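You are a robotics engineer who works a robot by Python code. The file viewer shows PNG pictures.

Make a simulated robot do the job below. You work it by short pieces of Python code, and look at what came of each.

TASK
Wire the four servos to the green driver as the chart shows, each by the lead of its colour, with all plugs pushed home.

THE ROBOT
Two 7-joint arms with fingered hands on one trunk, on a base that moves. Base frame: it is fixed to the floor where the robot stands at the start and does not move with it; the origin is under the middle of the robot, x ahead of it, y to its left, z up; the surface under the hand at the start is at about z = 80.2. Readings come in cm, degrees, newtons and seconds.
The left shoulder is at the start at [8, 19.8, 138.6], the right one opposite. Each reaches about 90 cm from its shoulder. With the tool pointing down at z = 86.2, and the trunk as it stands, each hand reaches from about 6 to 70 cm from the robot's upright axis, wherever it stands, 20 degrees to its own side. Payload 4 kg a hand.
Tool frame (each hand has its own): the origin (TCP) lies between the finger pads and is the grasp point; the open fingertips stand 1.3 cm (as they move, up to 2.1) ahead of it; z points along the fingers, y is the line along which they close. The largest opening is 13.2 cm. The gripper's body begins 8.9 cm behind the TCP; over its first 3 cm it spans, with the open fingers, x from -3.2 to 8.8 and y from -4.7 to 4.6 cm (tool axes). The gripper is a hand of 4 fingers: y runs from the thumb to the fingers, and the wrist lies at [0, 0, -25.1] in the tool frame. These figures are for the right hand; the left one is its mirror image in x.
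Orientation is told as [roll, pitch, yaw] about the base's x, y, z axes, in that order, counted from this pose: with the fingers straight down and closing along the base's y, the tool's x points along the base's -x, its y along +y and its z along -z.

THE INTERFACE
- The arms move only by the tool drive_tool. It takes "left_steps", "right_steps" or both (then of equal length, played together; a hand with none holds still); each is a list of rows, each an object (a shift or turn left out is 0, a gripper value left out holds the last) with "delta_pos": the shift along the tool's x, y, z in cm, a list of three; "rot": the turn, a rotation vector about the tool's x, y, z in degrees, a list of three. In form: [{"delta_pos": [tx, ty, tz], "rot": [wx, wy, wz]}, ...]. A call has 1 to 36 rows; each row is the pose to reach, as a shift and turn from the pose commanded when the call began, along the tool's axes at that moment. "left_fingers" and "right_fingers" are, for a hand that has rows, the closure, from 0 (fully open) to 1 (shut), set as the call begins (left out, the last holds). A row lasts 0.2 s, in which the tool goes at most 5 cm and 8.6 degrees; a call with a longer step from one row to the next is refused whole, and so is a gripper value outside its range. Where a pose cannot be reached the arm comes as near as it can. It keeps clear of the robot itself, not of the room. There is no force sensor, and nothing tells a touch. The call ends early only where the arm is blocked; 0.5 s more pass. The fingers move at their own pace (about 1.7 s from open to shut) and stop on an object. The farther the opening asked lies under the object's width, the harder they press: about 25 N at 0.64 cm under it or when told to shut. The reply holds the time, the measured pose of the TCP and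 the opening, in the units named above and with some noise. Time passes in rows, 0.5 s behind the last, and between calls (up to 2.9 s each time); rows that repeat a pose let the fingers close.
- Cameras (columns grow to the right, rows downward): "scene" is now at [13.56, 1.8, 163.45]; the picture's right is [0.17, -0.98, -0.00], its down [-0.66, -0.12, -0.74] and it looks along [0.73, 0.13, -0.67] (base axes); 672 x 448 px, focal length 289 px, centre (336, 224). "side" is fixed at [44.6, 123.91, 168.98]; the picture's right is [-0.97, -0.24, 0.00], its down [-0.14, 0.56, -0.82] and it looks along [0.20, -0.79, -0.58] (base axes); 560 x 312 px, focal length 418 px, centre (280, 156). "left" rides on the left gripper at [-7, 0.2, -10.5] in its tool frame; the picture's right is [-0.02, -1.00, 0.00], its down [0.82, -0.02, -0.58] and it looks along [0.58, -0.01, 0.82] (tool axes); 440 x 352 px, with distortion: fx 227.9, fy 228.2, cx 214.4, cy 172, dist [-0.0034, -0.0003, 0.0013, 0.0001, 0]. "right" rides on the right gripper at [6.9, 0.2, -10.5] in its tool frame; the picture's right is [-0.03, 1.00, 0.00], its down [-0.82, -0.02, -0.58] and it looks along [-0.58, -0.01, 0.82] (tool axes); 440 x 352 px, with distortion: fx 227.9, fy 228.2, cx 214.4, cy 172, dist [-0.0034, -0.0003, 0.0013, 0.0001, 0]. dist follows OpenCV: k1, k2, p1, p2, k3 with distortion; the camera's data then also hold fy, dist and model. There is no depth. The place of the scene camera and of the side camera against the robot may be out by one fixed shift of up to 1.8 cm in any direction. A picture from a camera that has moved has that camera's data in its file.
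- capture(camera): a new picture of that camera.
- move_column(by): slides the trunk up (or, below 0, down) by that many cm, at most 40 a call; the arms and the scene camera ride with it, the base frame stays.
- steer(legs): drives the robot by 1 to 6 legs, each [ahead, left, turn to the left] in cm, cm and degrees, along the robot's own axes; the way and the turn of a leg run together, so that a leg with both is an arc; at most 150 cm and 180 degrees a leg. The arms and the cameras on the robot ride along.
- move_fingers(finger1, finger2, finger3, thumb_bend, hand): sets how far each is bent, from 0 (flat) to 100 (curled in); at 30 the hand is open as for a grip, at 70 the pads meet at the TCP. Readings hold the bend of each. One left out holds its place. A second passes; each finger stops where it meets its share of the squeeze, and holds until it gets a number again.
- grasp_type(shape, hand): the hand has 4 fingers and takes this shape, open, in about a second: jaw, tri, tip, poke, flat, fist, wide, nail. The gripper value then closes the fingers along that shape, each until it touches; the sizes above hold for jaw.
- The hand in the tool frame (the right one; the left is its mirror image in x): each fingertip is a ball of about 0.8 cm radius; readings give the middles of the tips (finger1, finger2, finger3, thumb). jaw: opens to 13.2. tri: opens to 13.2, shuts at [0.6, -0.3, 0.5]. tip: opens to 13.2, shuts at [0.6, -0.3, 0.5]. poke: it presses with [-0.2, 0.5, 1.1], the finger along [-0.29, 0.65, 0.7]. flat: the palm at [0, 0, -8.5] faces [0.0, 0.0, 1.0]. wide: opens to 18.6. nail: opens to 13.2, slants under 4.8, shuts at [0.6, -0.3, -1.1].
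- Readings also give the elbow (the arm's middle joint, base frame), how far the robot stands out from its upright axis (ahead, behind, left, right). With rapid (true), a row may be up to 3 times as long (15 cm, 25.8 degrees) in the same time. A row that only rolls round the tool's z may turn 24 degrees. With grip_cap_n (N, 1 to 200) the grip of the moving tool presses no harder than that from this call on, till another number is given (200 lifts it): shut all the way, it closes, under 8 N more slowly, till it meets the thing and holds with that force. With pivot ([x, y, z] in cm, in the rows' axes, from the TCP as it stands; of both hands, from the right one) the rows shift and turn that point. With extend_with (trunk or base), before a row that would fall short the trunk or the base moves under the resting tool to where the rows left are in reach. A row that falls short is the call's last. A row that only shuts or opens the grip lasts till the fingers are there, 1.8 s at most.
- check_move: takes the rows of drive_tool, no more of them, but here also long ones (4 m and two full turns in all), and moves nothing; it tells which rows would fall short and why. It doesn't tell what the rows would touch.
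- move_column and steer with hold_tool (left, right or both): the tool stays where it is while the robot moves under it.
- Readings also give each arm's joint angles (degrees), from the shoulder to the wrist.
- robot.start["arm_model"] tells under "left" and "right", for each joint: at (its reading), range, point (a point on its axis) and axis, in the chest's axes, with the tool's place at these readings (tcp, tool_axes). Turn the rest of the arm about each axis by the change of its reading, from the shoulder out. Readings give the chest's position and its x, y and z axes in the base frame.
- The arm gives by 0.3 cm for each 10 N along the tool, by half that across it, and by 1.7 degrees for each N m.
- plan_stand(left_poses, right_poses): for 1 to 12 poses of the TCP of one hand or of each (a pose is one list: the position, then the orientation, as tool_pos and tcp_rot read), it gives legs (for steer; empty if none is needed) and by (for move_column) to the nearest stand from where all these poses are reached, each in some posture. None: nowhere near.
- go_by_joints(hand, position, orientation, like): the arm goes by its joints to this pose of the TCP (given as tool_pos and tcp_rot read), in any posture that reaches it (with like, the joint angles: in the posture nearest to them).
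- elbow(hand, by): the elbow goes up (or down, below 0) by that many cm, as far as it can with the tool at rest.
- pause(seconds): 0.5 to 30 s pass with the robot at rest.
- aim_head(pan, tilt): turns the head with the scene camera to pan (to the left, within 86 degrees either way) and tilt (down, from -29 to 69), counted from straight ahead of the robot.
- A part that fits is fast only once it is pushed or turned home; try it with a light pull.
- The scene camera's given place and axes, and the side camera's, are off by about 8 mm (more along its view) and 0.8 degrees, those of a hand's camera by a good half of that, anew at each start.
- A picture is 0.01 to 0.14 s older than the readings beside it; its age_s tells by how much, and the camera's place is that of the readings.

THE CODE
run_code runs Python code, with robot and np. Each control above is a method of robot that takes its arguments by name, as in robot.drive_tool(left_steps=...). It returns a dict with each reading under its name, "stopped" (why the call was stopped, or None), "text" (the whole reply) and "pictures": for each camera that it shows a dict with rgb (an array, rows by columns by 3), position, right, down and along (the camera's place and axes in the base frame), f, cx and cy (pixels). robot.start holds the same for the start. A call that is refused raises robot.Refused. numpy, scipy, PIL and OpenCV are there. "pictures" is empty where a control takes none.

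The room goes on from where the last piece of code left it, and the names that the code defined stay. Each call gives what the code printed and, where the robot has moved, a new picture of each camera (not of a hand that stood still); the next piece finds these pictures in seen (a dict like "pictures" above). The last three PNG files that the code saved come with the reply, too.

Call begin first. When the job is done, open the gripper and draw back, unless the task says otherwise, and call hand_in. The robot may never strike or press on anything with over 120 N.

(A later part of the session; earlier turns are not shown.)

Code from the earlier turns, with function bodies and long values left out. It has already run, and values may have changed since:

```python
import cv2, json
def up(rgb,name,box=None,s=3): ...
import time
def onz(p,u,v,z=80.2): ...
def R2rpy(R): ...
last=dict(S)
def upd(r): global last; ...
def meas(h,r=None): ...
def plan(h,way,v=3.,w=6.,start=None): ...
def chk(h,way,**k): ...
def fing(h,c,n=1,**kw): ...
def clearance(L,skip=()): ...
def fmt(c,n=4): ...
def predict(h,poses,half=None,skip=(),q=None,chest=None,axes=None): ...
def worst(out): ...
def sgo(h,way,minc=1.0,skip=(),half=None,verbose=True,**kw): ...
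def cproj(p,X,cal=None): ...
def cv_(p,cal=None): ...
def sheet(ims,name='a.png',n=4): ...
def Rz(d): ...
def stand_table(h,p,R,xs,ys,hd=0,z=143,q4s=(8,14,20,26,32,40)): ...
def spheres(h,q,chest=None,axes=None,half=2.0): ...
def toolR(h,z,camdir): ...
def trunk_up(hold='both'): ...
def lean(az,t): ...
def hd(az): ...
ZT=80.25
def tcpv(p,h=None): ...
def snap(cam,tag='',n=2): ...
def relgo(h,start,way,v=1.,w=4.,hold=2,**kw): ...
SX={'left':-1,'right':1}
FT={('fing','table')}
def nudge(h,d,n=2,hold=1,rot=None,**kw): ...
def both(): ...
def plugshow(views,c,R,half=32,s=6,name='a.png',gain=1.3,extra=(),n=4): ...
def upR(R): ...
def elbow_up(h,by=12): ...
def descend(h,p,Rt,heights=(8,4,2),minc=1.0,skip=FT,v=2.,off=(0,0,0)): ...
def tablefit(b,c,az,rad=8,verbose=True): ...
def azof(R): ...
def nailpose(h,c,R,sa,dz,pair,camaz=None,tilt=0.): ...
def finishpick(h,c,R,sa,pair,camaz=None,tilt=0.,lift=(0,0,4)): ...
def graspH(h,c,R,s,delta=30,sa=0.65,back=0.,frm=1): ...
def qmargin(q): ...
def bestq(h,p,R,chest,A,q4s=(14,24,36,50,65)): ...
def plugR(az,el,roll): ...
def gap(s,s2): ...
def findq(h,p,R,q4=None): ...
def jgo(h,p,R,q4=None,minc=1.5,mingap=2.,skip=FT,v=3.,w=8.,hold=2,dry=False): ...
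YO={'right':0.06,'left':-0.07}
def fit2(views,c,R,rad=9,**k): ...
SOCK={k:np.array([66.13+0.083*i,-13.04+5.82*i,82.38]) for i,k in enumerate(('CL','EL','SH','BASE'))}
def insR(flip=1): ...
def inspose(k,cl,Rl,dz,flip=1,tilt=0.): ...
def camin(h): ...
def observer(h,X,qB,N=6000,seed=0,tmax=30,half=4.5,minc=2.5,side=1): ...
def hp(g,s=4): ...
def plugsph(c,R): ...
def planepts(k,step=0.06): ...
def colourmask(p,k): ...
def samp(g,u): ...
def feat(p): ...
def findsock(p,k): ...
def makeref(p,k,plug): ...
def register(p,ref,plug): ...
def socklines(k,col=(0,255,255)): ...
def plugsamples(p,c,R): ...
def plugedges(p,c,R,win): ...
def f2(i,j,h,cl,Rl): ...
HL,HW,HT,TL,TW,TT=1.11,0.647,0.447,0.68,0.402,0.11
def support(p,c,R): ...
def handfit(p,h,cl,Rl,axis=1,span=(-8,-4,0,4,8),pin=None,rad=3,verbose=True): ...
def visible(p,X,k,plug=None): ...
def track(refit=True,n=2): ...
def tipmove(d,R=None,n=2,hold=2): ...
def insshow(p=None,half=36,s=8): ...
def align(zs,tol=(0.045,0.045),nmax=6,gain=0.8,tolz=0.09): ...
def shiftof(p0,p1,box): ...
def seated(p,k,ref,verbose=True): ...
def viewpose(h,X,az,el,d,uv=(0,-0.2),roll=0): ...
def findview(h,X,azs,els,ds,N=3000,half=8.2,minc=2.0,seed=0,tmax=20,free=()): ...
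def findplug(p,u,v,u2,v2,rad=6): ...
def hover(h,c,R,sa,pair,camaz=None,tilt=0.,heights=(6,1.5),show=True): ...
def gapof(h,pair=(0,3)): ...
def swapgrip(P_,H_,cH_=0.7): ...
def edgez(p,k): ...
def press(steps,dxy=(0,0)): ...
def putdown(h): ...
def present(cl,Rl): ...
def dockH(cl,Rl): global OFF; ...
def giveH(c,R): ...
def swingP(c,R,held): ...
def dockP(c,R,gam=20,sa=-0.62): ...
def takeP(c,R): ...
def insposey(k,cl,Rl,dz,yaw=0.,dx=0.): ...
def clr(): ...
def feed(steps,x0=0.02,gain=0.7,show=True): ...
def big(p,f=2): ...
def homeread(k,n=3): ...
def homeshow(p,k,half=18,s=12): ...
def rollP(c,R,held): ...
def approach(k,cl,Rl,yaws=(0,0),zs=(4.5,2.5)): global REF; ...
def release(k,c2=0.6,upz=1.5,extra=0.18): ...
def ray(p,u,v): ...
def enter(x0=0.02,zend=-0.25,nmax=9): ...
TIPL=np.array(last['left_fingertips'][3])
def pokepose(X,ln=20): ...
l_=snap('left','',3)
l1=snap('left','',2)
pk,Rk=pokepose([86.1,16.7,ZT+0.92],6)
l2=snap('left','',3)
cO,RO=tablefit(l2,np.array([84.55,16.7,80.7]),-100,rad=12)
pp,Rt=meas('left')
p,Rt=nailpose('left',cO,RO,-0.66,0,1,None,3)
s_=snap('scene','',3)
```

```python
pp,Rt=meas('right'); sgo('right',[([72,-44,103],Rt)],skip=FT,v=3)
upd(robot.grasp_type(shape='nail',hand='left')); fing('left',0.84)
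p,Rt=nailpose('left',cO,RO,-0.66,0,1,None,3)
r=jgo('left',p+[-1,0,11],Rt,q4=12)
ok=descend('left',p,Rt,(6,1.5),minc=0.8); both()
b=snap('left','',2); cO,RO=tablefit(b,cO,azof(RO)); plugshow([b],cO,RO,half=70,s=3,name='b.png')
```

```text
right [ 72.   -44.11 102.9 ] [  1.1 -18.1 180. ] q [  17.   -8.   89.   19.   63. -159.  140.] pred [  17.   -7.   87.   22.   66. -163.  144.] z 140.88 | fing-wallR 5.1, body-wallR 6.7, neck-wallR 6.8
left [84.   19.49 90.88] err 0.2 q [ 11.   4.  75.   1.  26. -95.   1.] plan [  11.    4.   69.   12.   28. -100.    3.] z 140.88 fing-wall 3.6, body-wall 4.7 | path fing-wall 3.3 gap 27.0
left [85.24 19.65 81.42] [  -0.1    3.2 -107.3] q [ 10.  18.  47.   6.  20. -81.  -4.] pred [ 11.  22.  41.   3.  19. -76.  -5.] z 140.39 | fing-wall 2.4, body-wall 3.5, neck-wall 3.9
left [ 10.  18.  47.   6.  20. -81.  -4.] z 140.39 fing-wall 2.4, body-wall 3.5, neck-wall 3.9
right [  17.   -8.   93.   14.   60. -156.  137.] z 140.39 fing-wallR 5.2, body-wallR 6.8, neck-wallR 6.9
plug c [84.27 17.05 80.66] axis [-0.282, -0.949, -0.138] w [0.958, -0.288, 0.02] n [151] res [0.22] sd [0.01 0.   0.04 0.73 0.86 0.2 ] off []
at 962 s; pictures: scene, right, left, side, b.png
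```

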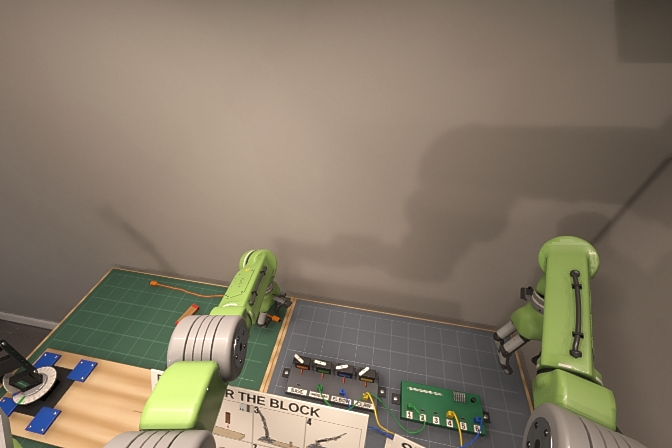

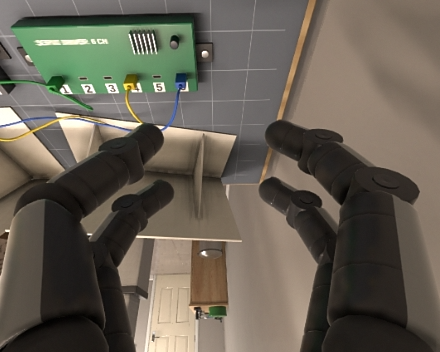

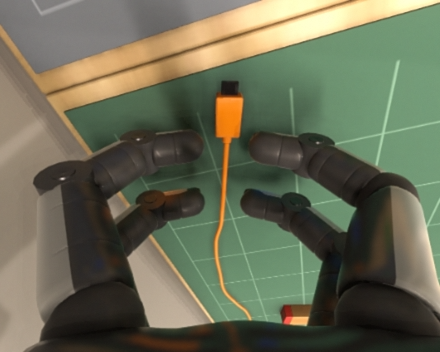

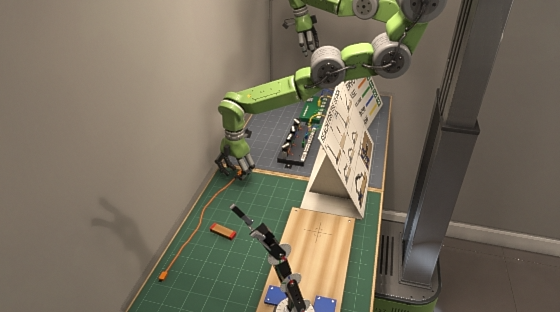

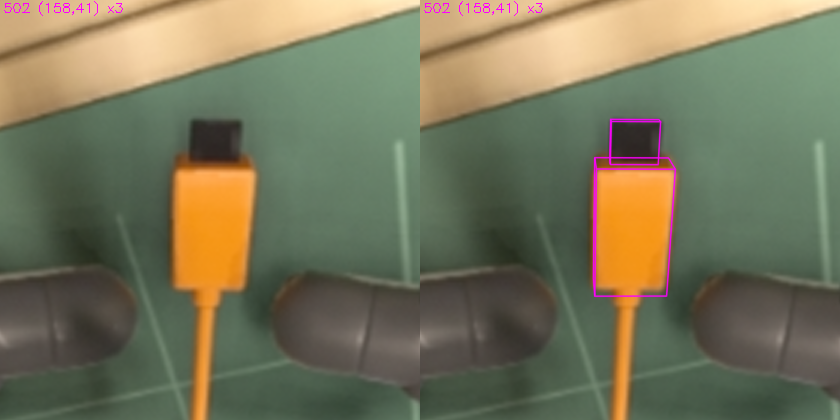

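```python
print(YO)
cl,Rl=finishpick('left',cO,RO,-0.6,1,None,tilt=3,lift=(0,0,2.5)); both()
```

```text
{'right': 0.06, 'left': -0.07}
pick err [0.03 0.06 0.03] height 0.31
touch z 80.11 wanted 80.02
[[-1.72, 1.22, -1.07], [1.8, 0.64, -1.24], [1.75, -0.73, -1.23], [-1.84, -1.27, -1.08]]
[[-1.72, 1.22, -1.07], [1.81, 0.64, -1.08], [1.81, -0.69, -1.12], [-1.84, -1.27, -1.08]]
plug c [83.96 17.06 83.29] axis [-0.277, -0.96, -0.025] w [0.961, -0.277, -0.012] n [121] res [0.13] sd [0.03 0.01 0.04 0.77 0.61 0.29] off []
in hand [-2.37 -0.2  -0.86] [[-1.0, 0.01, 0.03], [0.01, 1.0, 0.01], [-0.03, 0.01, -1.0]] pinch in plug [-0.58  0.18  0.23]
left [ 10.  15.  52.   5.  21. -83.  -2.] z 140.39 fing-wall 2.7, body-wall 3.8, neck-wall 4.2
right [  17.   -8.   92.   14.   60. -156.  137.] z 140.39 fing-wallR 5.2, body-wallR 6.8, neck-wallR 6.9
at 968 s; pictures: scene, left, side, a.png
```

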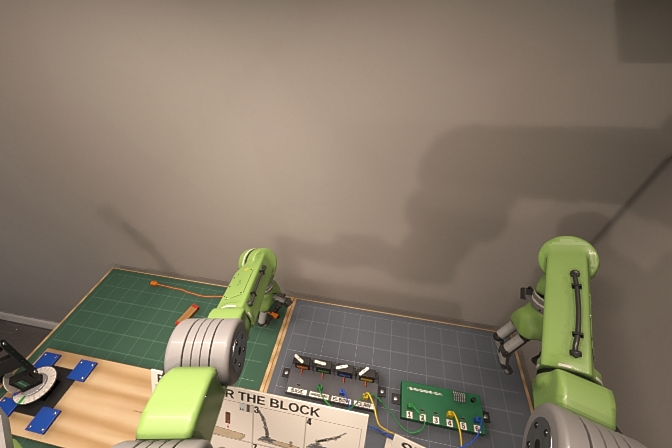

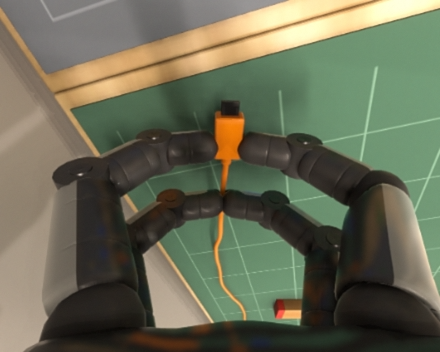

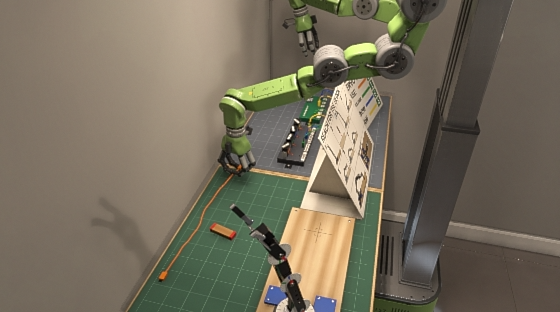

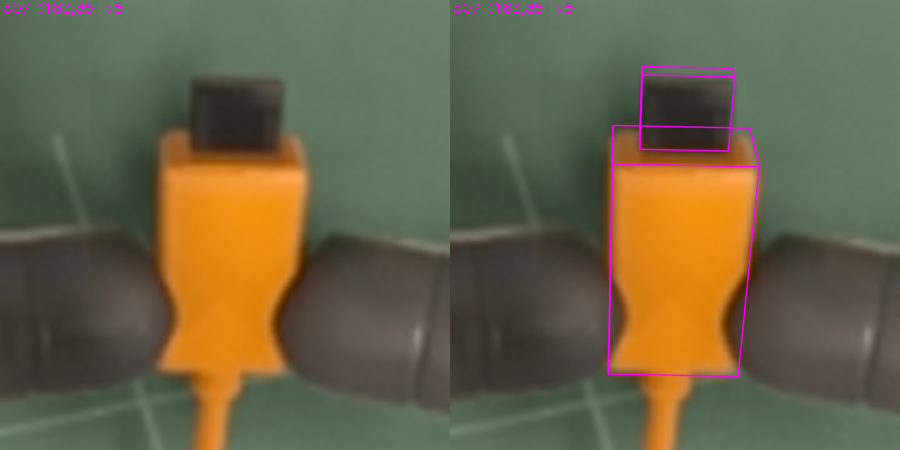

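```python
pp,Rt=meas('left'); Rd=Rz(15)@Rt
r=sgo('left',[([85.8,15,84],Rd),([85.6,8,84],Rd)],skip=FT,v=1.3,hold=2,minc=1.0)
sd1=snap('side','',2)
r=sgo('left',[([85.3,-3,84],Rd)],skip=FT,v=1.3,hold=2,minc=1.0)
sd2=snap('side','',2); s_=snap('scene','',2)
sheet([cv2.resize(x['rgb'][140:300,140:300].astype(np.uint8),None,fx=4,fy=4,interpolation=cv2.INTER_CUBIC) for x in (sd1,sd2)]+[cv2.resize(s_['rgb'][230:390,140:300].astype(np.uint8),None,fx=4,fy=4,interpolation=cv2.INTER_CUBIC)],'a.png')
print(chk('left',[([82.5,-14,84],Rd),([82.5,-21,83],Rd)]))
```

```text
left [85.45  8.08 84.  ] [ -0.2   2.8 -91.4] q [ -3.  14.  57.   1.  22. -86.  27.] pred [ -3.  15.  55.   2.  22. -86.  27.] z 140.39 | fing-wall 2.4, neck-wall 3.3, body-wall 3.4
left [85.41 -2.92 83.99] [  0.2   3.2 -92. ] q [-15.  20.  50.   1.  22. -85.  39.] pred [-15.  21.  48.   2.  22. -86.  40.] z 140.44 | fing-wall 2.4, body-wall 3.4, neck-wall 3.4
every row is in reach
at 974 s; pictures: scene, left, side, a.png
```

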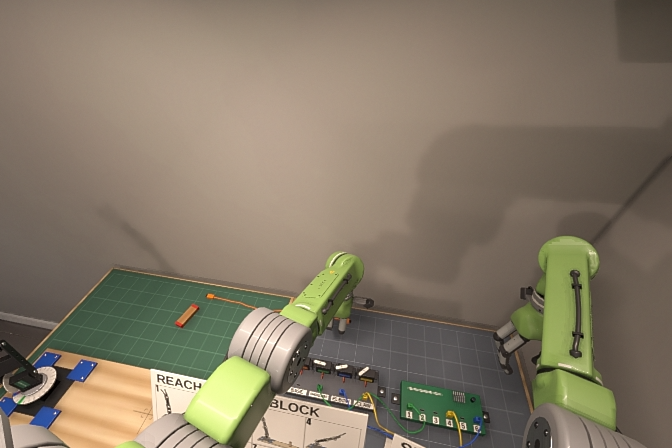

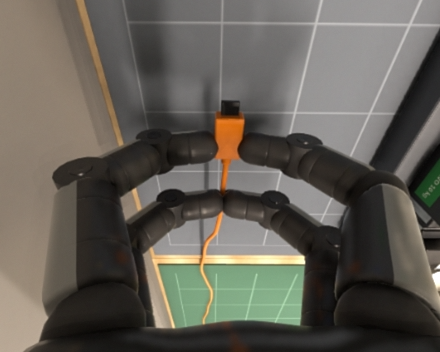

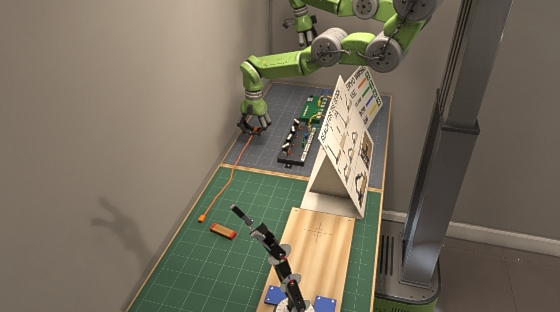

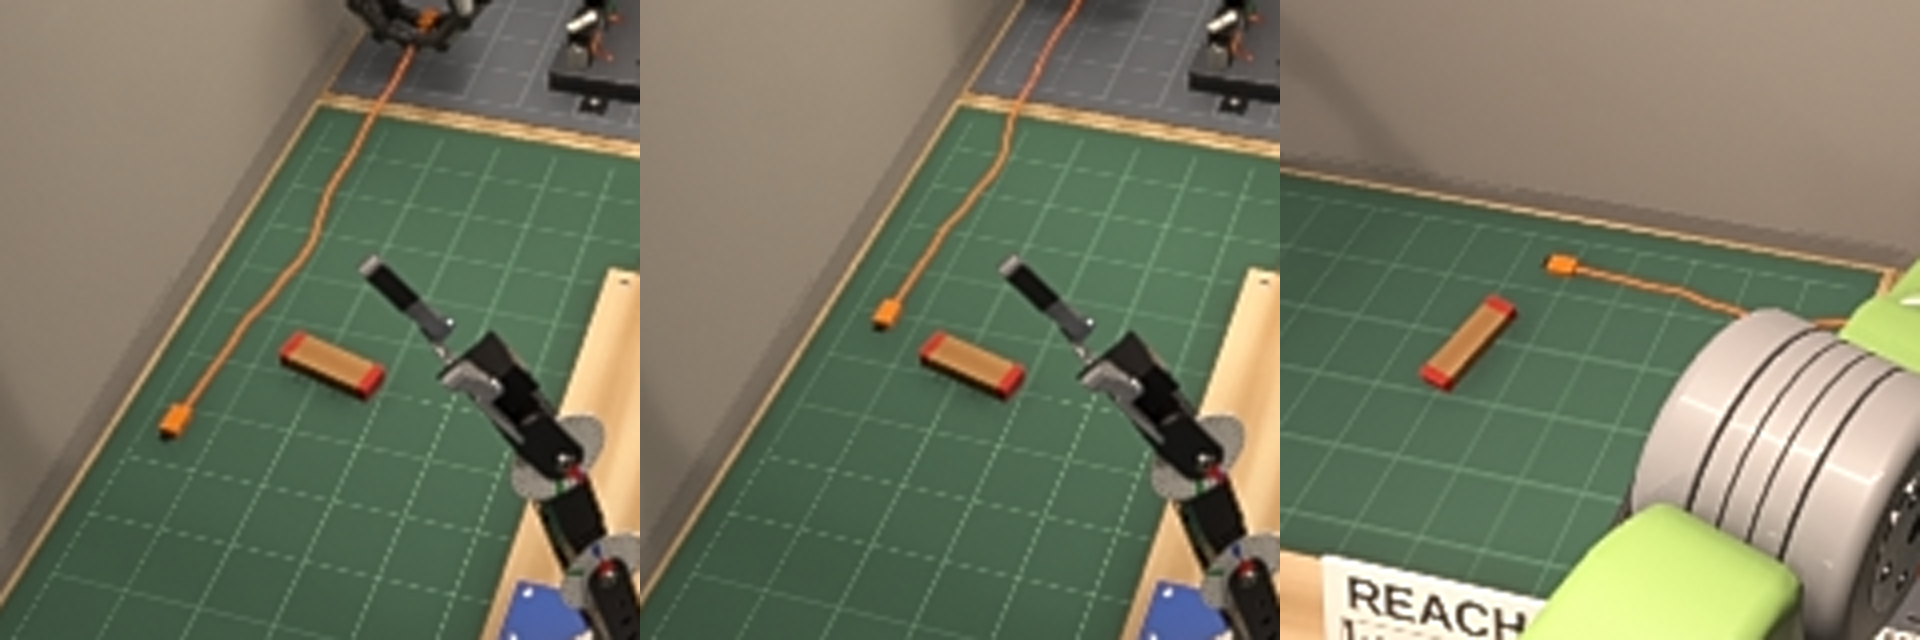

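```python
r=sgo('left',[([80.7,-7,84],Rd),([80.5,-19,84],Rd)],skip=FT,v=1.3,hold=2,minc=1.0); both()
s_=snap('scene','',2); sd=snap('side','',2); up(sd['rgb'],'a.png',(170,90,330,250),5)
for t in ([83,-20,80.1],[82.5,-22,80.1]):
    print(t,chk('left',[(t,Rd)])[:150]); o=predict('left',plan('left',[(t,Rd)],3,8)[2],skip=FT); print(fmt(worst(o)),o[-1][0].round())
```

```text
left [ 80.63 -18.99  84.14] [  0.1   2.8 -91.5] q [-34.  30.  39.   1.  22. -85.  58.] pred [-34.  32.  36.   2.  22. -85.  57.] z 140.47 | fing-servo 4.0, fing-driver 5.1, upper-chart 6.3
left [-34.  30.  39.   1.  22. -85.  58.] z 140.47 fing-servo 4.0, fing-driver 5.1, upper-chart 6.3
right [  17.   -8.   93.   14.   60. -156.  137.] z 140.47 fing-wallR 4.9, body-wallR 6.6, neck-wallR 6.7
[83, -20, 80.1] left hand would fall short: row 2 (row 2: the arm is stretched; short by 1.2 cm and 0.0 degrees; the last pose is in reach with the trunk moved by -15
fing-servo 4.1, fing-driver 4.5, fing-wall 5.3, body-wall 6.4 [-33.  57. -12.  19.  19. -76.  54.]
[82.5, -22, 80.1] left hand would fall short: row 2 (row 2: the arm is stretched; short by 1.8 cm and 0.0 degrees; the last pose is in reach with the trunk moved by -15
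fing-driver 3.8, fing-servo 4.4, fing-wall 6.1, upper-chart 6.3 [-35.  58. -12.  19.  19. -76.  56.]
at 978 s; pictures: scene, left, side, a.png
```

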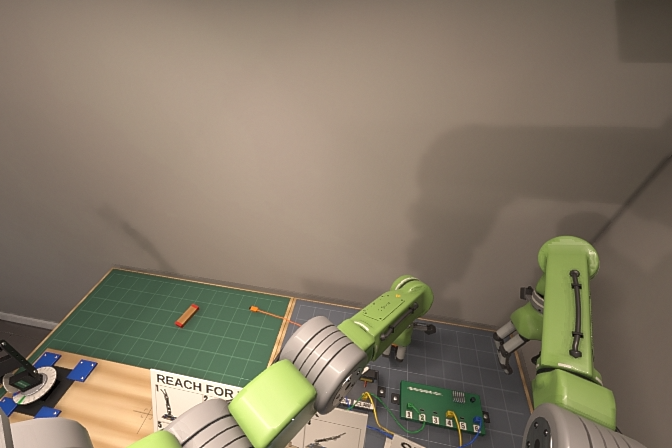

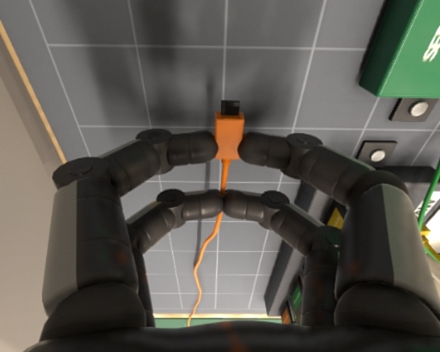

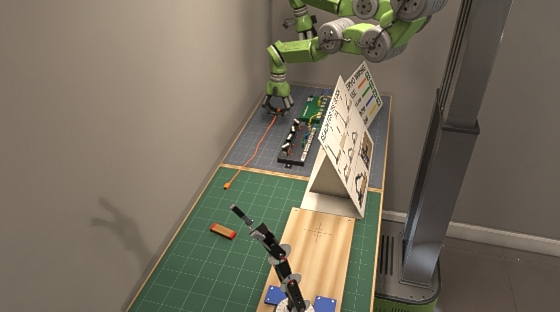

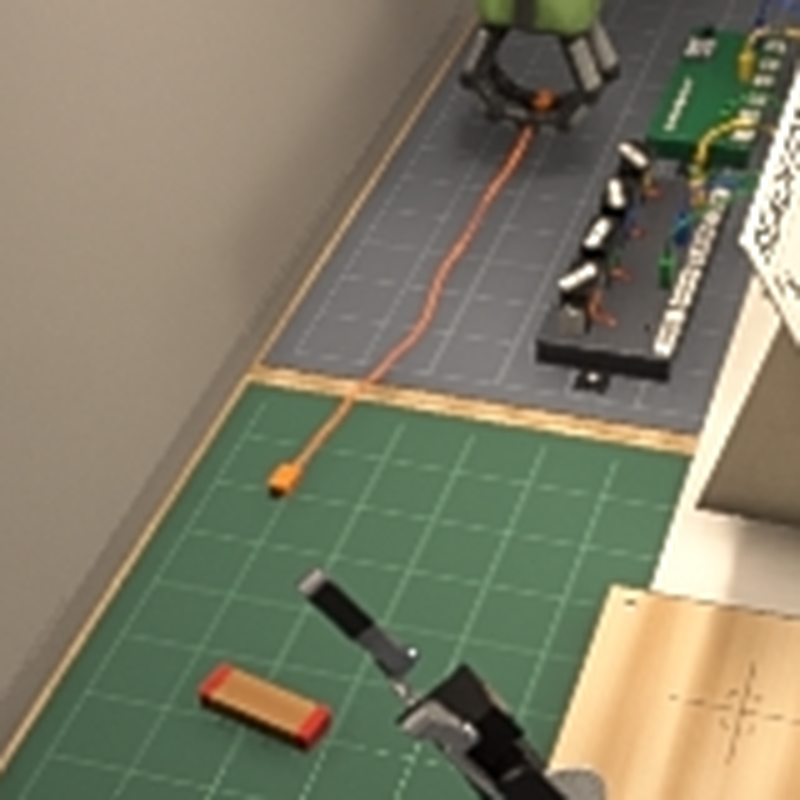

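```python
up(s_['rgb'],'a.png',(230,290,310,330),12)
img=s_['rgb'].astype(float); m=(img[:,:,0]>1.5*img[:,:,1])&(img[:,:,0]>150); m[:,:245]=0; m[:,260:]=0; m[:300]=0; m[316:]=0; ys,xs=np.nonzero(m); print(xs.mean(),ys.mean(),onz(cv_(s_),xs.mean(),ys.mean(),ZT+.6)-[1.5,1.6,0])
```

```text
254.07692307692307 308.6923076923077 [86.63 25.01 80.85]
at 978 s; pictures: a.png
```

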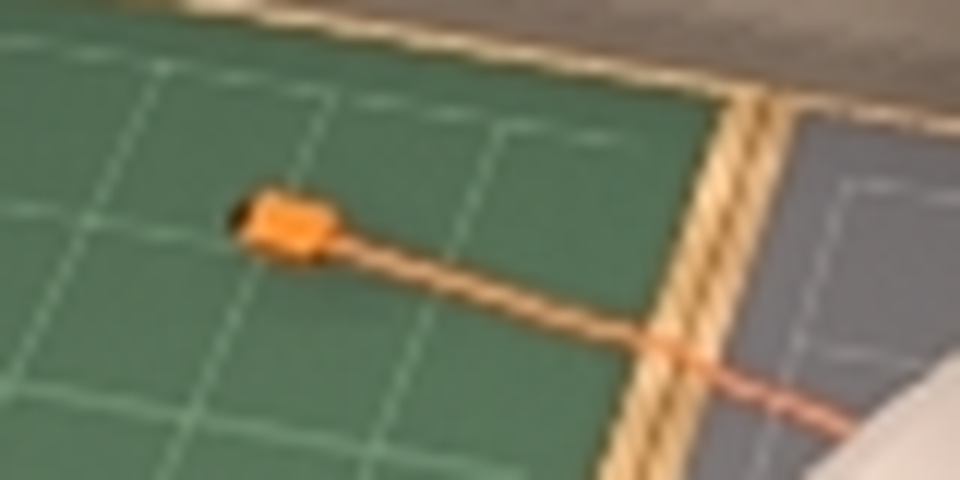

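```python
upd(robot.move_column(by=-3.0,hold_tool='both')); both()
r=sgo('left',[([80.5,-22,83.5],Rd),([83.2,-21.5,82],Rd)],skip=FT,v=1.2,hold=2,minc=1.5); both()
if r is not None:
    print(chk('left',[([83.2,-21.5,80.05],Rd)])[:120]); o=predict('left',plan('left',[([83.2,-21.5,80.05],Rd)],3,8)[2],skip=FT); print(fmt(worst(o)))
```

```text
left [-34.  27.  42.   5.  24. -90.  59.] z 138.76 fing-servo 4.0, upper-chart 4.9, fing-driver 5.0
right [  17.   -8.   93.   16.   68. -164.  145.] z 138.76 fing-wallR 4.9, body-wallR 6.6, neck-wallR 6.7
left [ 83.13 -21.49  82.04] [  0.2   3.3 -91.9] q [-34.  51.  12.   5.  20. -82.  57.] pred [-34.  61. -12.  19.  21. -81.  57.] z 137.24 | fing-wall 4.6, body-wall 5.7, neck-wall 5.7
left [-34.  51.  12.   5.  20. -82.  57.] z 137.24 fing-wall 4.6, body-wall 5.7, neck-wall 5.7
right [  17.   -7.   97.   12.   68. -165.  146.] z 137.24 fing-wallR 5.0, body-wallR 6.6, neck-wallR 6.7
left hand would fall short: row 1 (row 1: the arm is stretched; short by 2.0 cm and 0.0 degrees; the last pose is in rea
fing-wall 4.6, fing-driver 4.9, fing-servo 5.2, body-wall 5.7
at 980 s; pictures: scene, left, side
```

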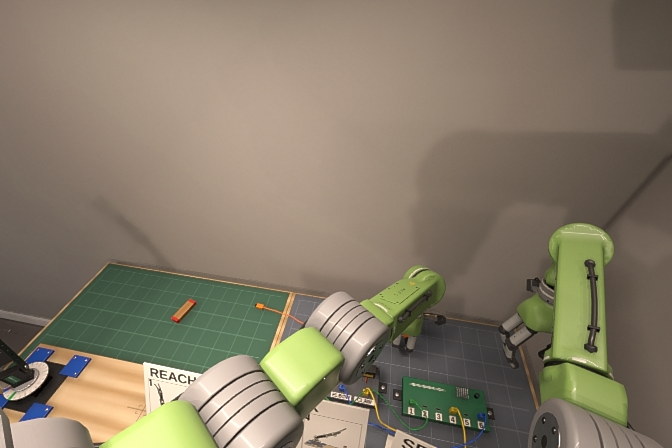

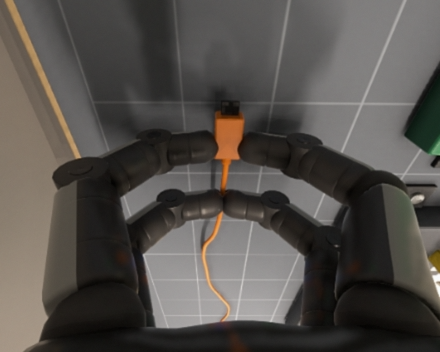

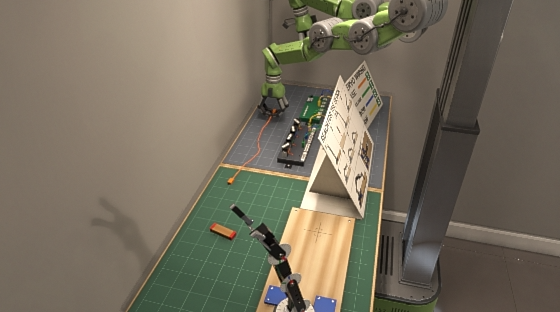

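```python
for i in range(3):
    z=meas('left')[0][2]
    if z<80.35: break
    upd(robot.move_column(by=float(max(80.2-z,-1.2)))); print(meas('left')[0],last['chest position'][2],fmt(clearance(spheres('left',last['left_joint angles'],half=1.3),FT),4))
fing('left',0.84); print(meas('left')[0])
upd(robot.move_column(by=4.0)); print(meas('left')[0],last['chest position'][2],last['trunk travel left (down, up)'])
b=snap('left','',2); up(big(b),'a.png',s=1); both()
```

```text
[ 83.23 -21.51  80.74] 137.4 fing-wall 4.6, fing-driver 5.2, fing-servo 5.6, body-wall 5.6
[ 83.17 -21.5   80.2 ] 137.07 fing-wall 4.5, fing-driver 5.1, fing-servo 5.4, body-wall 5.6
[ 83.13 -21.48  80.2 ]
[ 83.2  -21.46  84.25] 140.82 [-82.0, 2.0]
left [-34.  59.  -7.  14.  20. -81.  57.] z 140.82 fing-wall 4.6, body-wall 5.7, neck-wall 5.7
right [  17.   -8.   94.   16.   68. -164.  145.] z 140.82 fing-wallR 4.9, body-wallR 6.5, neck-wallR 6.7
at 984 s; pictures: scene, right, left, side, a.png
```

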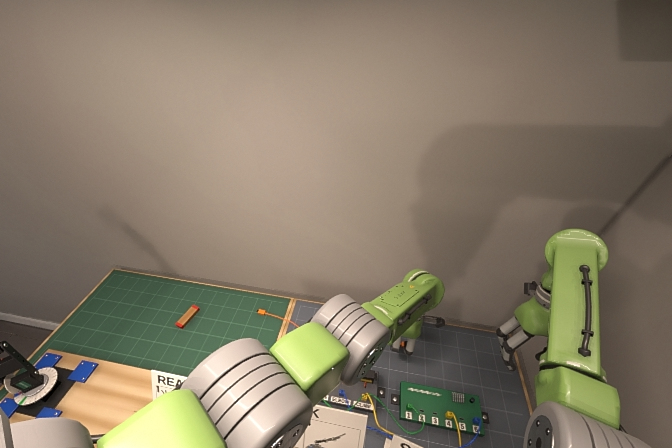

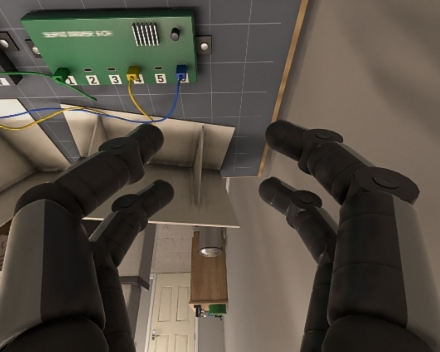

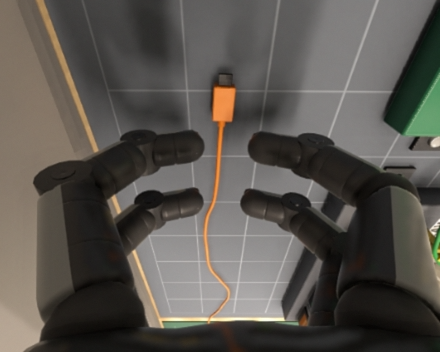

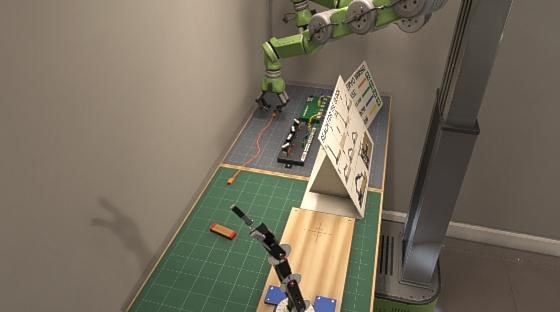

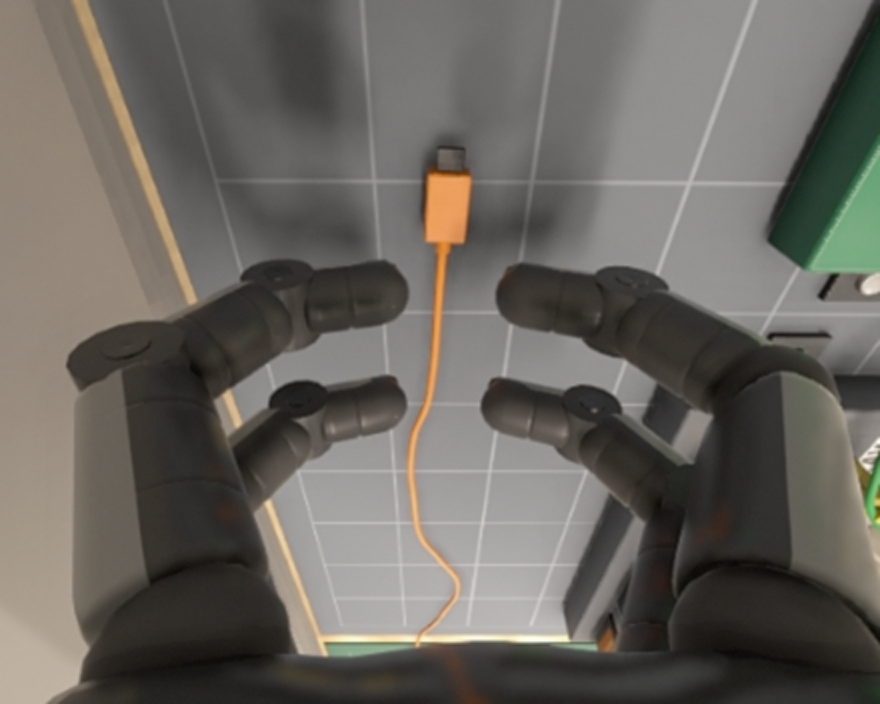

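```python
pp,Rt=meas('left'); sgo('left',[(pp+[-2,3,8],Rt)],skip=FT,v=2)
def nailhold(h,c,R,sa,pair,camsign):
    a,w,t=R.T; Rt=toolR(h,-t,camsign*a); return c+a*sa+t*0.3-Rt@np.array([1.8*SX[h]*pair,0,-1.1]),Rt
def searchA(N=2500,seed=0,tmax=50,s=1,delta=15):
    rg=np.random.default_rng(seed); ch=np.array(last['chest position'],float); ch[2]=141.0; A=np.array(last['chest axes']).T; out=[]; t0=time.time()
    for i in range(N):
        if time.time()-t0>tmax: break
        c=np.array([rg.uniform(72,84),rg.uniform(-20,0),rg.uniform(96,112)]); az=rg.uniform(60,140); el=rg.uniform(-50,0); ro=rg.uniform(-40,40); R=plugR(az,el,ro)
        b2=bestq('right',*graspH('right',c,R,s,delta,-0.65,0,-1),ch,A)
        if b2 is None or b2[0]<4: continue
        b1=bestq('left',*nailhold('left',c,R,0.62,1,-1),ch,A)
        if b1 is None or b1[0]<4: continue
        m=min(qmargin(x[1]) for x in(b1,b2)); cl_=min(b1[0],b2[0])
        out.append((min(cl_,8)*2+min(m,25)*0.3-(c[2]-98)*0.5-abs(ro)*.05-abs(az-90)*.03,c.round(1),round(az),round(el),round(ro),round(cl_,1),round(m),b1[1].round(),b2[1].round()))
    out.sort(key=lambda x:-x[0]); print(i,len(out))
    for o in out[:8]: print(round(o[0],1),*o[1:])
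    return out
outA=searchA()
cI=SOCK[3]+[0,0,HL]; pI,RI=graspH('right',cI,insR(-1),1,15,-0.55,0,-1); print(pI,R2rpy(RI)); stand_table('right',pI,RI,[24,28],[-6,-10,-14],z=141,q4s=(14,26,40)); print(findq('right',pI,RI,25),findq('right',pI+[0,0,8],RI,25))
```

```text
left [ 80.82 -18.42  92.38] [  0.4   3.1 -91.9] q [ -33.   27.   18.   54.   40. -124.   74.] pred [ -33.   24.   32.   38.   37. -117.   70.] z 140.82 | upper-chart 3.2, fore-chart 4.7, fing-wall 6.9
2499 784
21.8 [ 80.3 -17.   97.6] 91 -26 2 7.1 26 [-16.  -3.  77.  14.  56. -99.  45.] [ 14. -15.  77.  14.  96. -99. -77.]
20.0 [ 77.3 -18.7  96.7] 111 -12 10 6.6 24 [ -25.   -3.   79.   14.   49. -107.   78.] [  17.   17.   36.   14.  116. -131.  -64.]
19.7 [81.8 -8.7 97.2] 86 -23 -4 6.7 21 [ -8.  -8.  82.  14.  53. -99.  33.] [  3. -18.  77.  14.  97. -80. -88.]
19.2 [ 82.7 -17.3  98.5] 99 -36 1 6.1 25 [-13.  -6.  78.  14.  61. -89.  42.] [  11.   -4.   72.   14.   88. -104.  -74.]
19.1 [81.6 -6.1 98.5] 102 -26 6 6.9 21 [  -3.   -7.   82.   14.   61. -108.   47.] [ -1.  -1.  65.  14.  93. -96. -70.]
18.6 [ 75.1 -18.   98.7] 90 -17 15 7.3 17 [ -21.    2.   74.   14.   63. -121.   63.] [  19.  -28.   86.   14.  103. -106.  -65.]
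18.2 [ 82.3 -17.3 104.3] 92 -10 -3 7.5 22 [ -24.    4.   81.   14.   45. -112.   63.] [  17.   -5.   67.   14.  116. -111.  -74.]
18.0 [ 83.6 -19.3  98.3] 99 -40 5 5.6 30 [-13.   3.  67.  14.  68. -91.  40.] [  11.   -2.   73.   14.   83. -105.  -69.]
[ 65.93 -29.07  85.08] [  0.   -15.    89.18]
   x: [24, 28]
  -6  6.8/ 4.9  5.5/ 5.5
 -10  6.1/ 5.0  5.7/ 5.7
 -14  6.2/ 5.2  5.9/ 5.9
[   9.88  -48.15   87.68   39.     44.64  -97.49 -162.06] [   9.88  -52.71   88.95   57.     54.28 -117.4  -148.53]
at 986 s; pictures: scene, left, side
```

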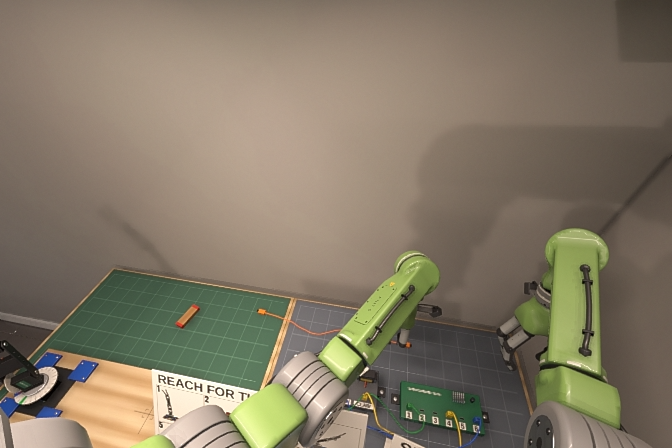

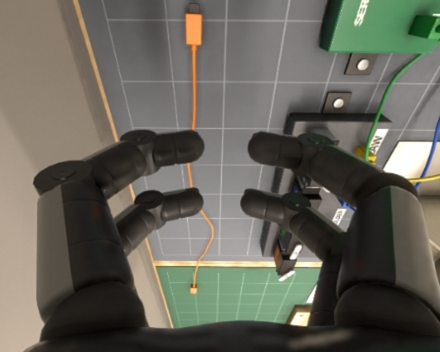

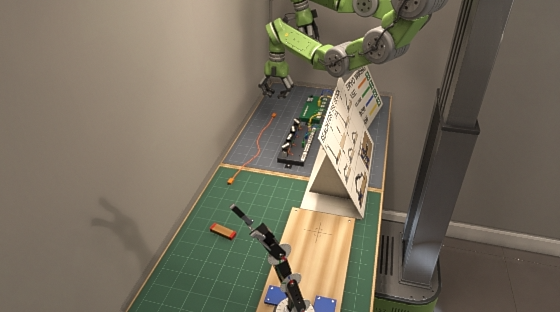

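```python
elbow_up('left'); trunk_up(); both()
ch=np.array(last['chest position'],float); ch[2]=141.; A=np.array(last['chest axes']).T
for c_,az,el,ro in (([77.5,-12,100],95,-20,20),([77,-16,100],95,-22,22),([77.5,-8,101],95,-20,20),([77,-12,103],95,-15,22)):
    R_=plugR(az,el,ro); c_=np.array(c_,float); b1=bestq('left',*nailhold('left',c_,R_,0.62,1,-1),ch,A); b2=bestq('right',*graspH('right',c_,R_,1,15,-0.65,0,-1),ch,A)
    if b1 and b2:
        L1=spheres('left',b1[1],ch,A,1.3); L2=spheres('right',b2[1],ch,A,2.2)
        print(c_,round(b1[0],1),b1[1].round(),round(b2[0],1),b2[1].round(),sorted([(round(gap(L1[i],L2[j]),1),i,j) for i in L1 for j in L2])[:3],fmt(clearance(L1),2),'|',fmt(clearance(L2),2))
    else: print(c_,b1,b2)
pp,Rt=meas('left'); sgo('left',[(pp+[1.5,12,0],Rt)],skip=FT,v=2.5,minc=2)
if last['left_joint angles'][3]>16: elbow_up('left')
sgo('left',[([84,24,92],Rz(-6)@Rt)],skip=FT,v=2.5,minc=2,hold=2)
b=snap('left','',2); up(big(b),'a.png',s=1); print(cproj(b,np.array([86.4,22.3,80.8])))
```

```text
left [ -33.   22.   49.   12.   28. -100.   62.] z 143.28 fing-wall 6.8, body-wall 7.9, neck-wall 7.9
right [  17.   -8.   87.   22.   65. -162.  143.] z 143.28 fing-wallR 4.9, body-wallR 6.5, neck-wallR 6.7
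Traceback (most recent call last):
  File "code201", line 7, in <module>
    print(c_,round(b1[0],1),b1[1].round(),round(b2[0],1),b2[1].round(),sorted([(round(gap(L1[i],L2[j]),1),i,j) for i in L1 for j in L2])[:3],fmt(clearance(L1),2),'|',fmt(clearance(L2),2))
                                                                                      ~~~^^^^^^^^^^^^^
  File "code62", line 6, in gap
    t=cKDTree(s2[:,:3]); d,i=t.query(s[:,:3],k=8); return float((d-s[:,3:4]-s2[i,3]).min())
                                                                            ~~^^^^^
IndexError: index 7 is out of bounds for axis 0 with size 7
at 988 s; pictures: scene, side
```

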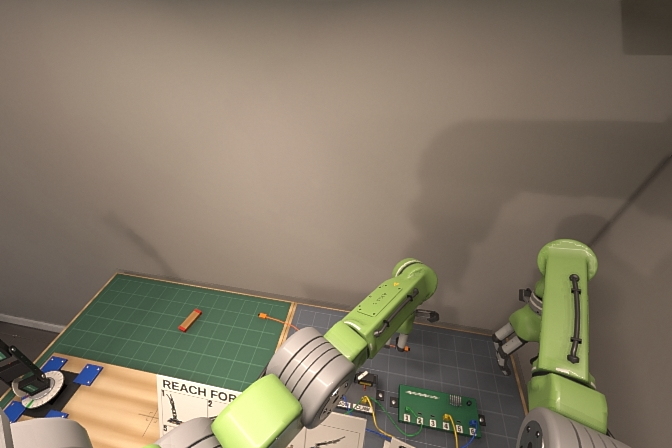

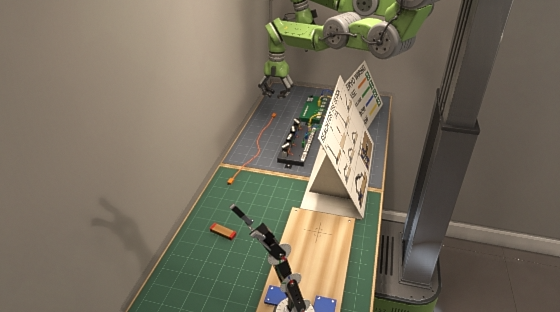

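```python
def gap2(s,s2): return float((np.linalg.norm(s[:,None,:3]-s2[None,:,:3],axis=2)-s[:,None,3]-s2[None,:,3]).min())
for c_,az,el,ro in (([77.5,-12,100],95,-20,20),([77,-16,100],95,-22,22),([77.5,-8,101],95,-20,20),([77,-12,103],95,-15,22)):
    R_=plugR(az,el,ro); c_=np.array(c_,float); b1=bestq('left',*nailhold('left',c_,R_,0.62,1,-1),ch,A); b2=bestq('right',*graspH('right',c_,R_,1,15,-0.65,0,-1),ch,A)
    if b1 and b2:
        L1=spheres('left',b1[1],ch,A,1.3); L2=spheres('right',b2[1],ch,A,2.2)
        print(c_,round(b1[0],1),b1[1].round(),round(b2[0],1),b2[1].round(),sorted([(round(gap2(L1[i],L2[j]),1),i,j) for i in L1 for j in L2])[:3],fmt(clearance(L1),2),'|',fmt(clearance(L2),2))
    else: print(c_,b1,b2)
pp,Rt=meas('left'); sgo('left',[(pp+[1.5,12,0],Rt)],skip=FT,v=2.5,minc=2)
if last['left_joint angles'][3]>16: elbow_up('left')
sgo('left',[([84,24,92],Rz(-6)@Rt)],skip=FT,v=2.5,minc=2,hold=2)
b=snap('left','',2); up(big(b),'a.png',s=1); print(cproj(b,np.array([86.4,22.3,80.8])))
```

```text
[ 77.5 -12.  100. ] 3.7 [ -12.    7.   70.   14.   73. -131.   64.] 8.9 [  8. -22.  85.  14.  97. -99. -57.] [(0.3, 'fing', 'fing'), (3.1, 'cam', 'fing'), (3.9, 'body', 'fing')] neck-wall 3.7, fore-wall 4.5 | upper-chart2 8.9, fore-chart2 9.2
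[ 77. -16. 100.] 3.5 [ -15.   11.   65.   14.   74. -129.   66.] 9.5 [  13.  -22.   86.   14.   96. -105.  -53.] [(0.3, 'fing', 'fing'), (3.1, 'cam', 'fing'), (3.9, 'body', 'fing')] neck-wall 3.4, fore-wall 4.2 | upper-chart2 9.5, fore-chart2 9.9
[ 77.5  -8.  101. ] 3.7 [  -7.    4.   74.   14.   75. -137.   64.] 9.4 [  2. -24.  88.  14.  95. -93. -56.] [(0.3, 'fing', 'fing'), (3.1, 'cam', 'fing'), (3.9, 'body', 'fing')] neck-wall 3.7, fore-wall 4.5 | upper-chart2 9.4, fore-chart2 9.7
[ 77. -12. 103.] 3.2 [ -14.    9.   72.   14.   78. -143.   77.] 9.5 [   9.  -24.   88.   14.  103. -103.  -52.] [(0.3, 'fing', 'fing'), (3.1, 'cam', 'fing'), (3.9, 'body', 'fing')] neck-wall 3.2, fore-wall 4.0 | upper-chart2 9.5, fore-chart2 9.9
left [82.37 -6.36 92.56] [  0.2   3.2 -91.9] q [ -20.    6.   60.   21.   31. -107.   52.] pred [ -20.    7.   61.   18.   30. -104.   51.] z 142.98 | fing-wall 5.4, body-wall 6.4, neck-wall 6.5
left [84.1  24.08 91.89] [  0.3   3.1 -97.6] q [  16.    7.   63.   17.   29. -102.    9.] pred [ 16.   8.  63.  11.  27. -97.   6.] z 141.87 | fing-wall 3.7, body-wall 4.8, neck-wall 5.0
[[190.65  78.8 ]]
at 994 s; pictures: scene, left, side, a.png
```

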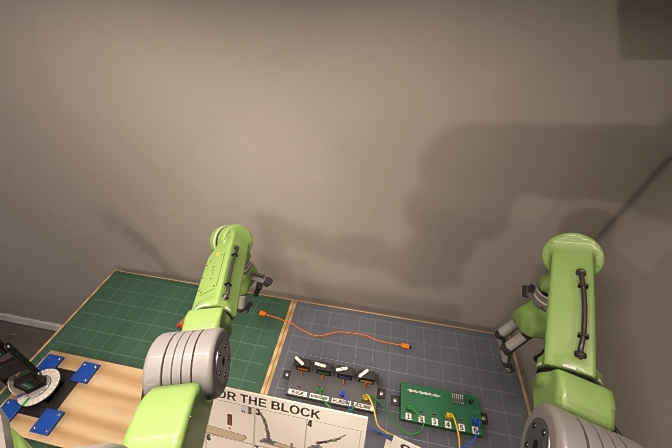

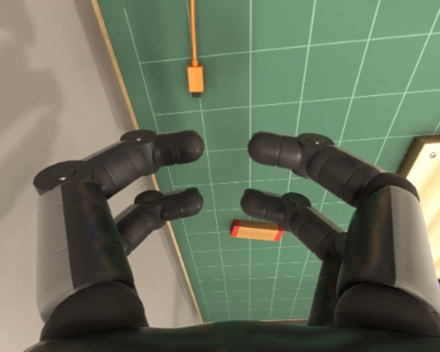

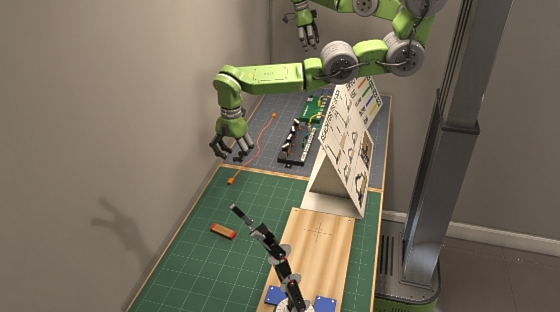

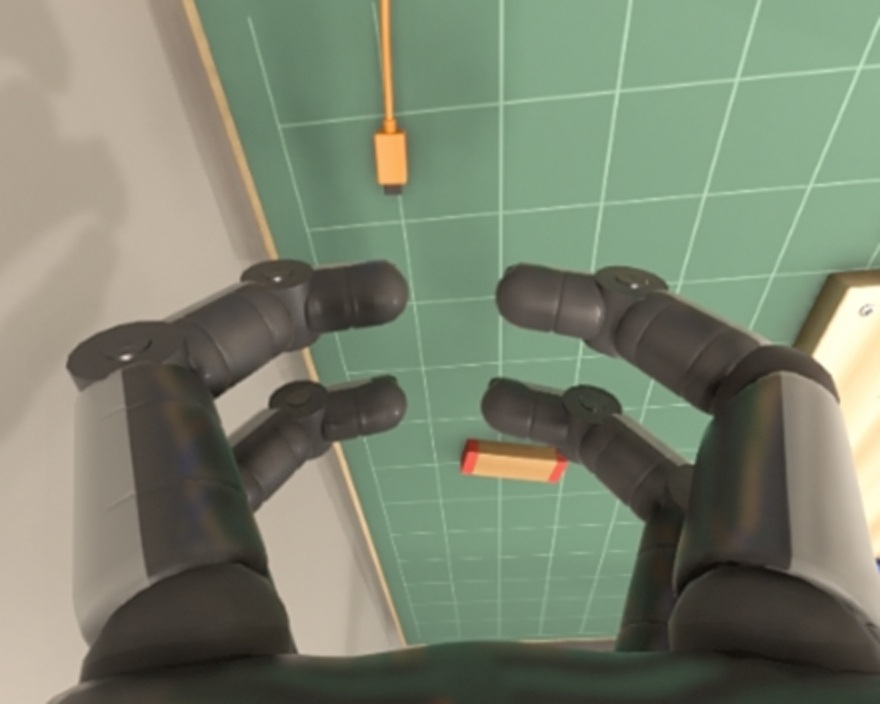

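```python
cL,RL=findplug(b,391/2-.5,157/2-.5,393/2-.5,190/2-.5); print(azof(RL))
p,Rt=nailpose('left',cL,RL,0.62,0,1,azof(RL)+180,3)
ok=descend('left',p,Rt,(6,1.5),minc=0.7); both()
b=snap('left','',2); cL,RL=tablefit(b,cL,azof(RL)); plugshow([b],cL,RL,half=70,s=3,name='b.png')
```

```text
plug c [85.98 22.29 80.7 ] axis [0.114, 0.992, -0.049] w [-0.993, 0.113, -0.026] n [87] res [0.12] sd [0.02 0.01 0.04 1.21 0.86 0.45] off []
83.41950568791147
left [86.19 24.79 81.58] [  0.1   3.  -96.6] q [ 16.  28.  32.  10.  20. -81.   1.] pred [ 16.  30.  29.  10.  20. -80.   1.] z 141.08 | fing-wall 1.6, body-wall 2.7, neck-wall 2.8
left [ 16.  28.  32.  10.  20. -81.   1.] z 141.08 fing-wall 1.6, body-wall 2.7, neck-wall 2.8
right [  17.   -8.   93.   16.   68. -165.  145.] z 141.08 fing-wallR 5.1, body-wallR 6.7, neck-wallR 6.8
plug c [85.95 22.28 80.71] axis [0.107, 0.994, -0.017] w [-0.993, 0.106, -0.046] n [167] res [0.12] sd [0.02 0.   0.04 0.64 0.38 0.18] off []
at 998 s; pictures: scene, left, side, b.png
```

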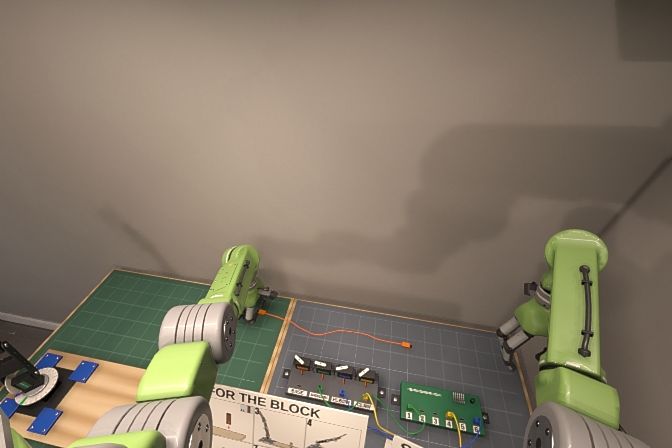

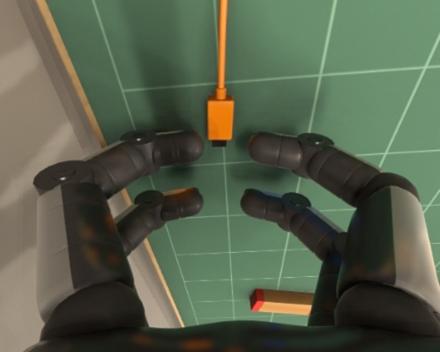

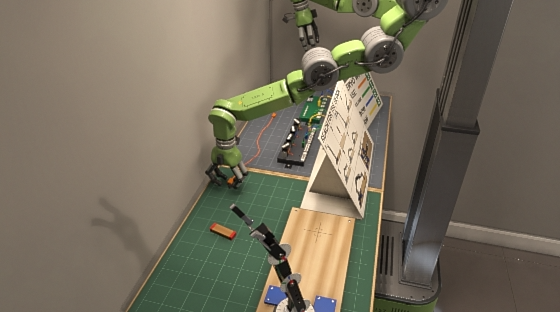

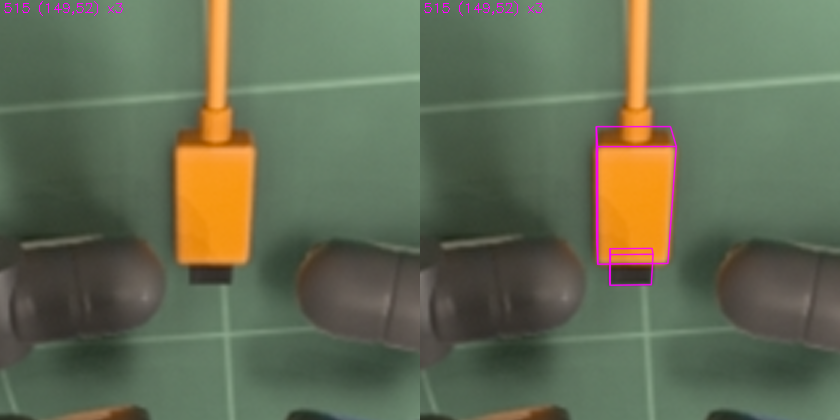

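```python
cl,Rl=finishpick('left',cL,RL,0.64,1,azof(RL)+180,tilt=3,lift=(-1,-0.5,4)); both()
```

```text
pick err [ 0.   -0.01  0.16] height 0.28
touch z 79.97 wanted 80.02
[[-1.77, 1.2, -1.26], [1.79, 0.73, -1.2], [1.85, -0.66, -1.22], [-1.81, -1.31, -1.26]]
[[-1.79, 1.22, -1.1], [1.79, 0.73, -1.2], [1.85, -0.66, -1.22], [-1.82, -1.24, -1.13]]
plug c [85.02 21.71 84.57] axis [0.123, 0.992, -0.011] w [-0.992, 0.123, 0.011] n [134] res [0.25] sd [0.03 0.01 0.05 0.87 0.45 0.19] off []
in hand [-2.37 -0.15 -0.82] [[1.0, 0.02, 0.06], [0.02, -1.0, 0.01], [0.06, -0.01, -1.0]] pinch in plug [ 0.55 -0.13  0.33]
left [ 16.  20.  44.  10.  22. -86.   4.] z 140.95 fing-wall 2.4, body-wall 3.5, neck-wall 3.6
right [  17.   -8.   93.   16.   68. -165.  145.] z 140.95 fing-wallR 5.1, body-wallR 6.8, neck-wallR 6.9
at 1004 s; pictures: scene, left, side, a.png
```

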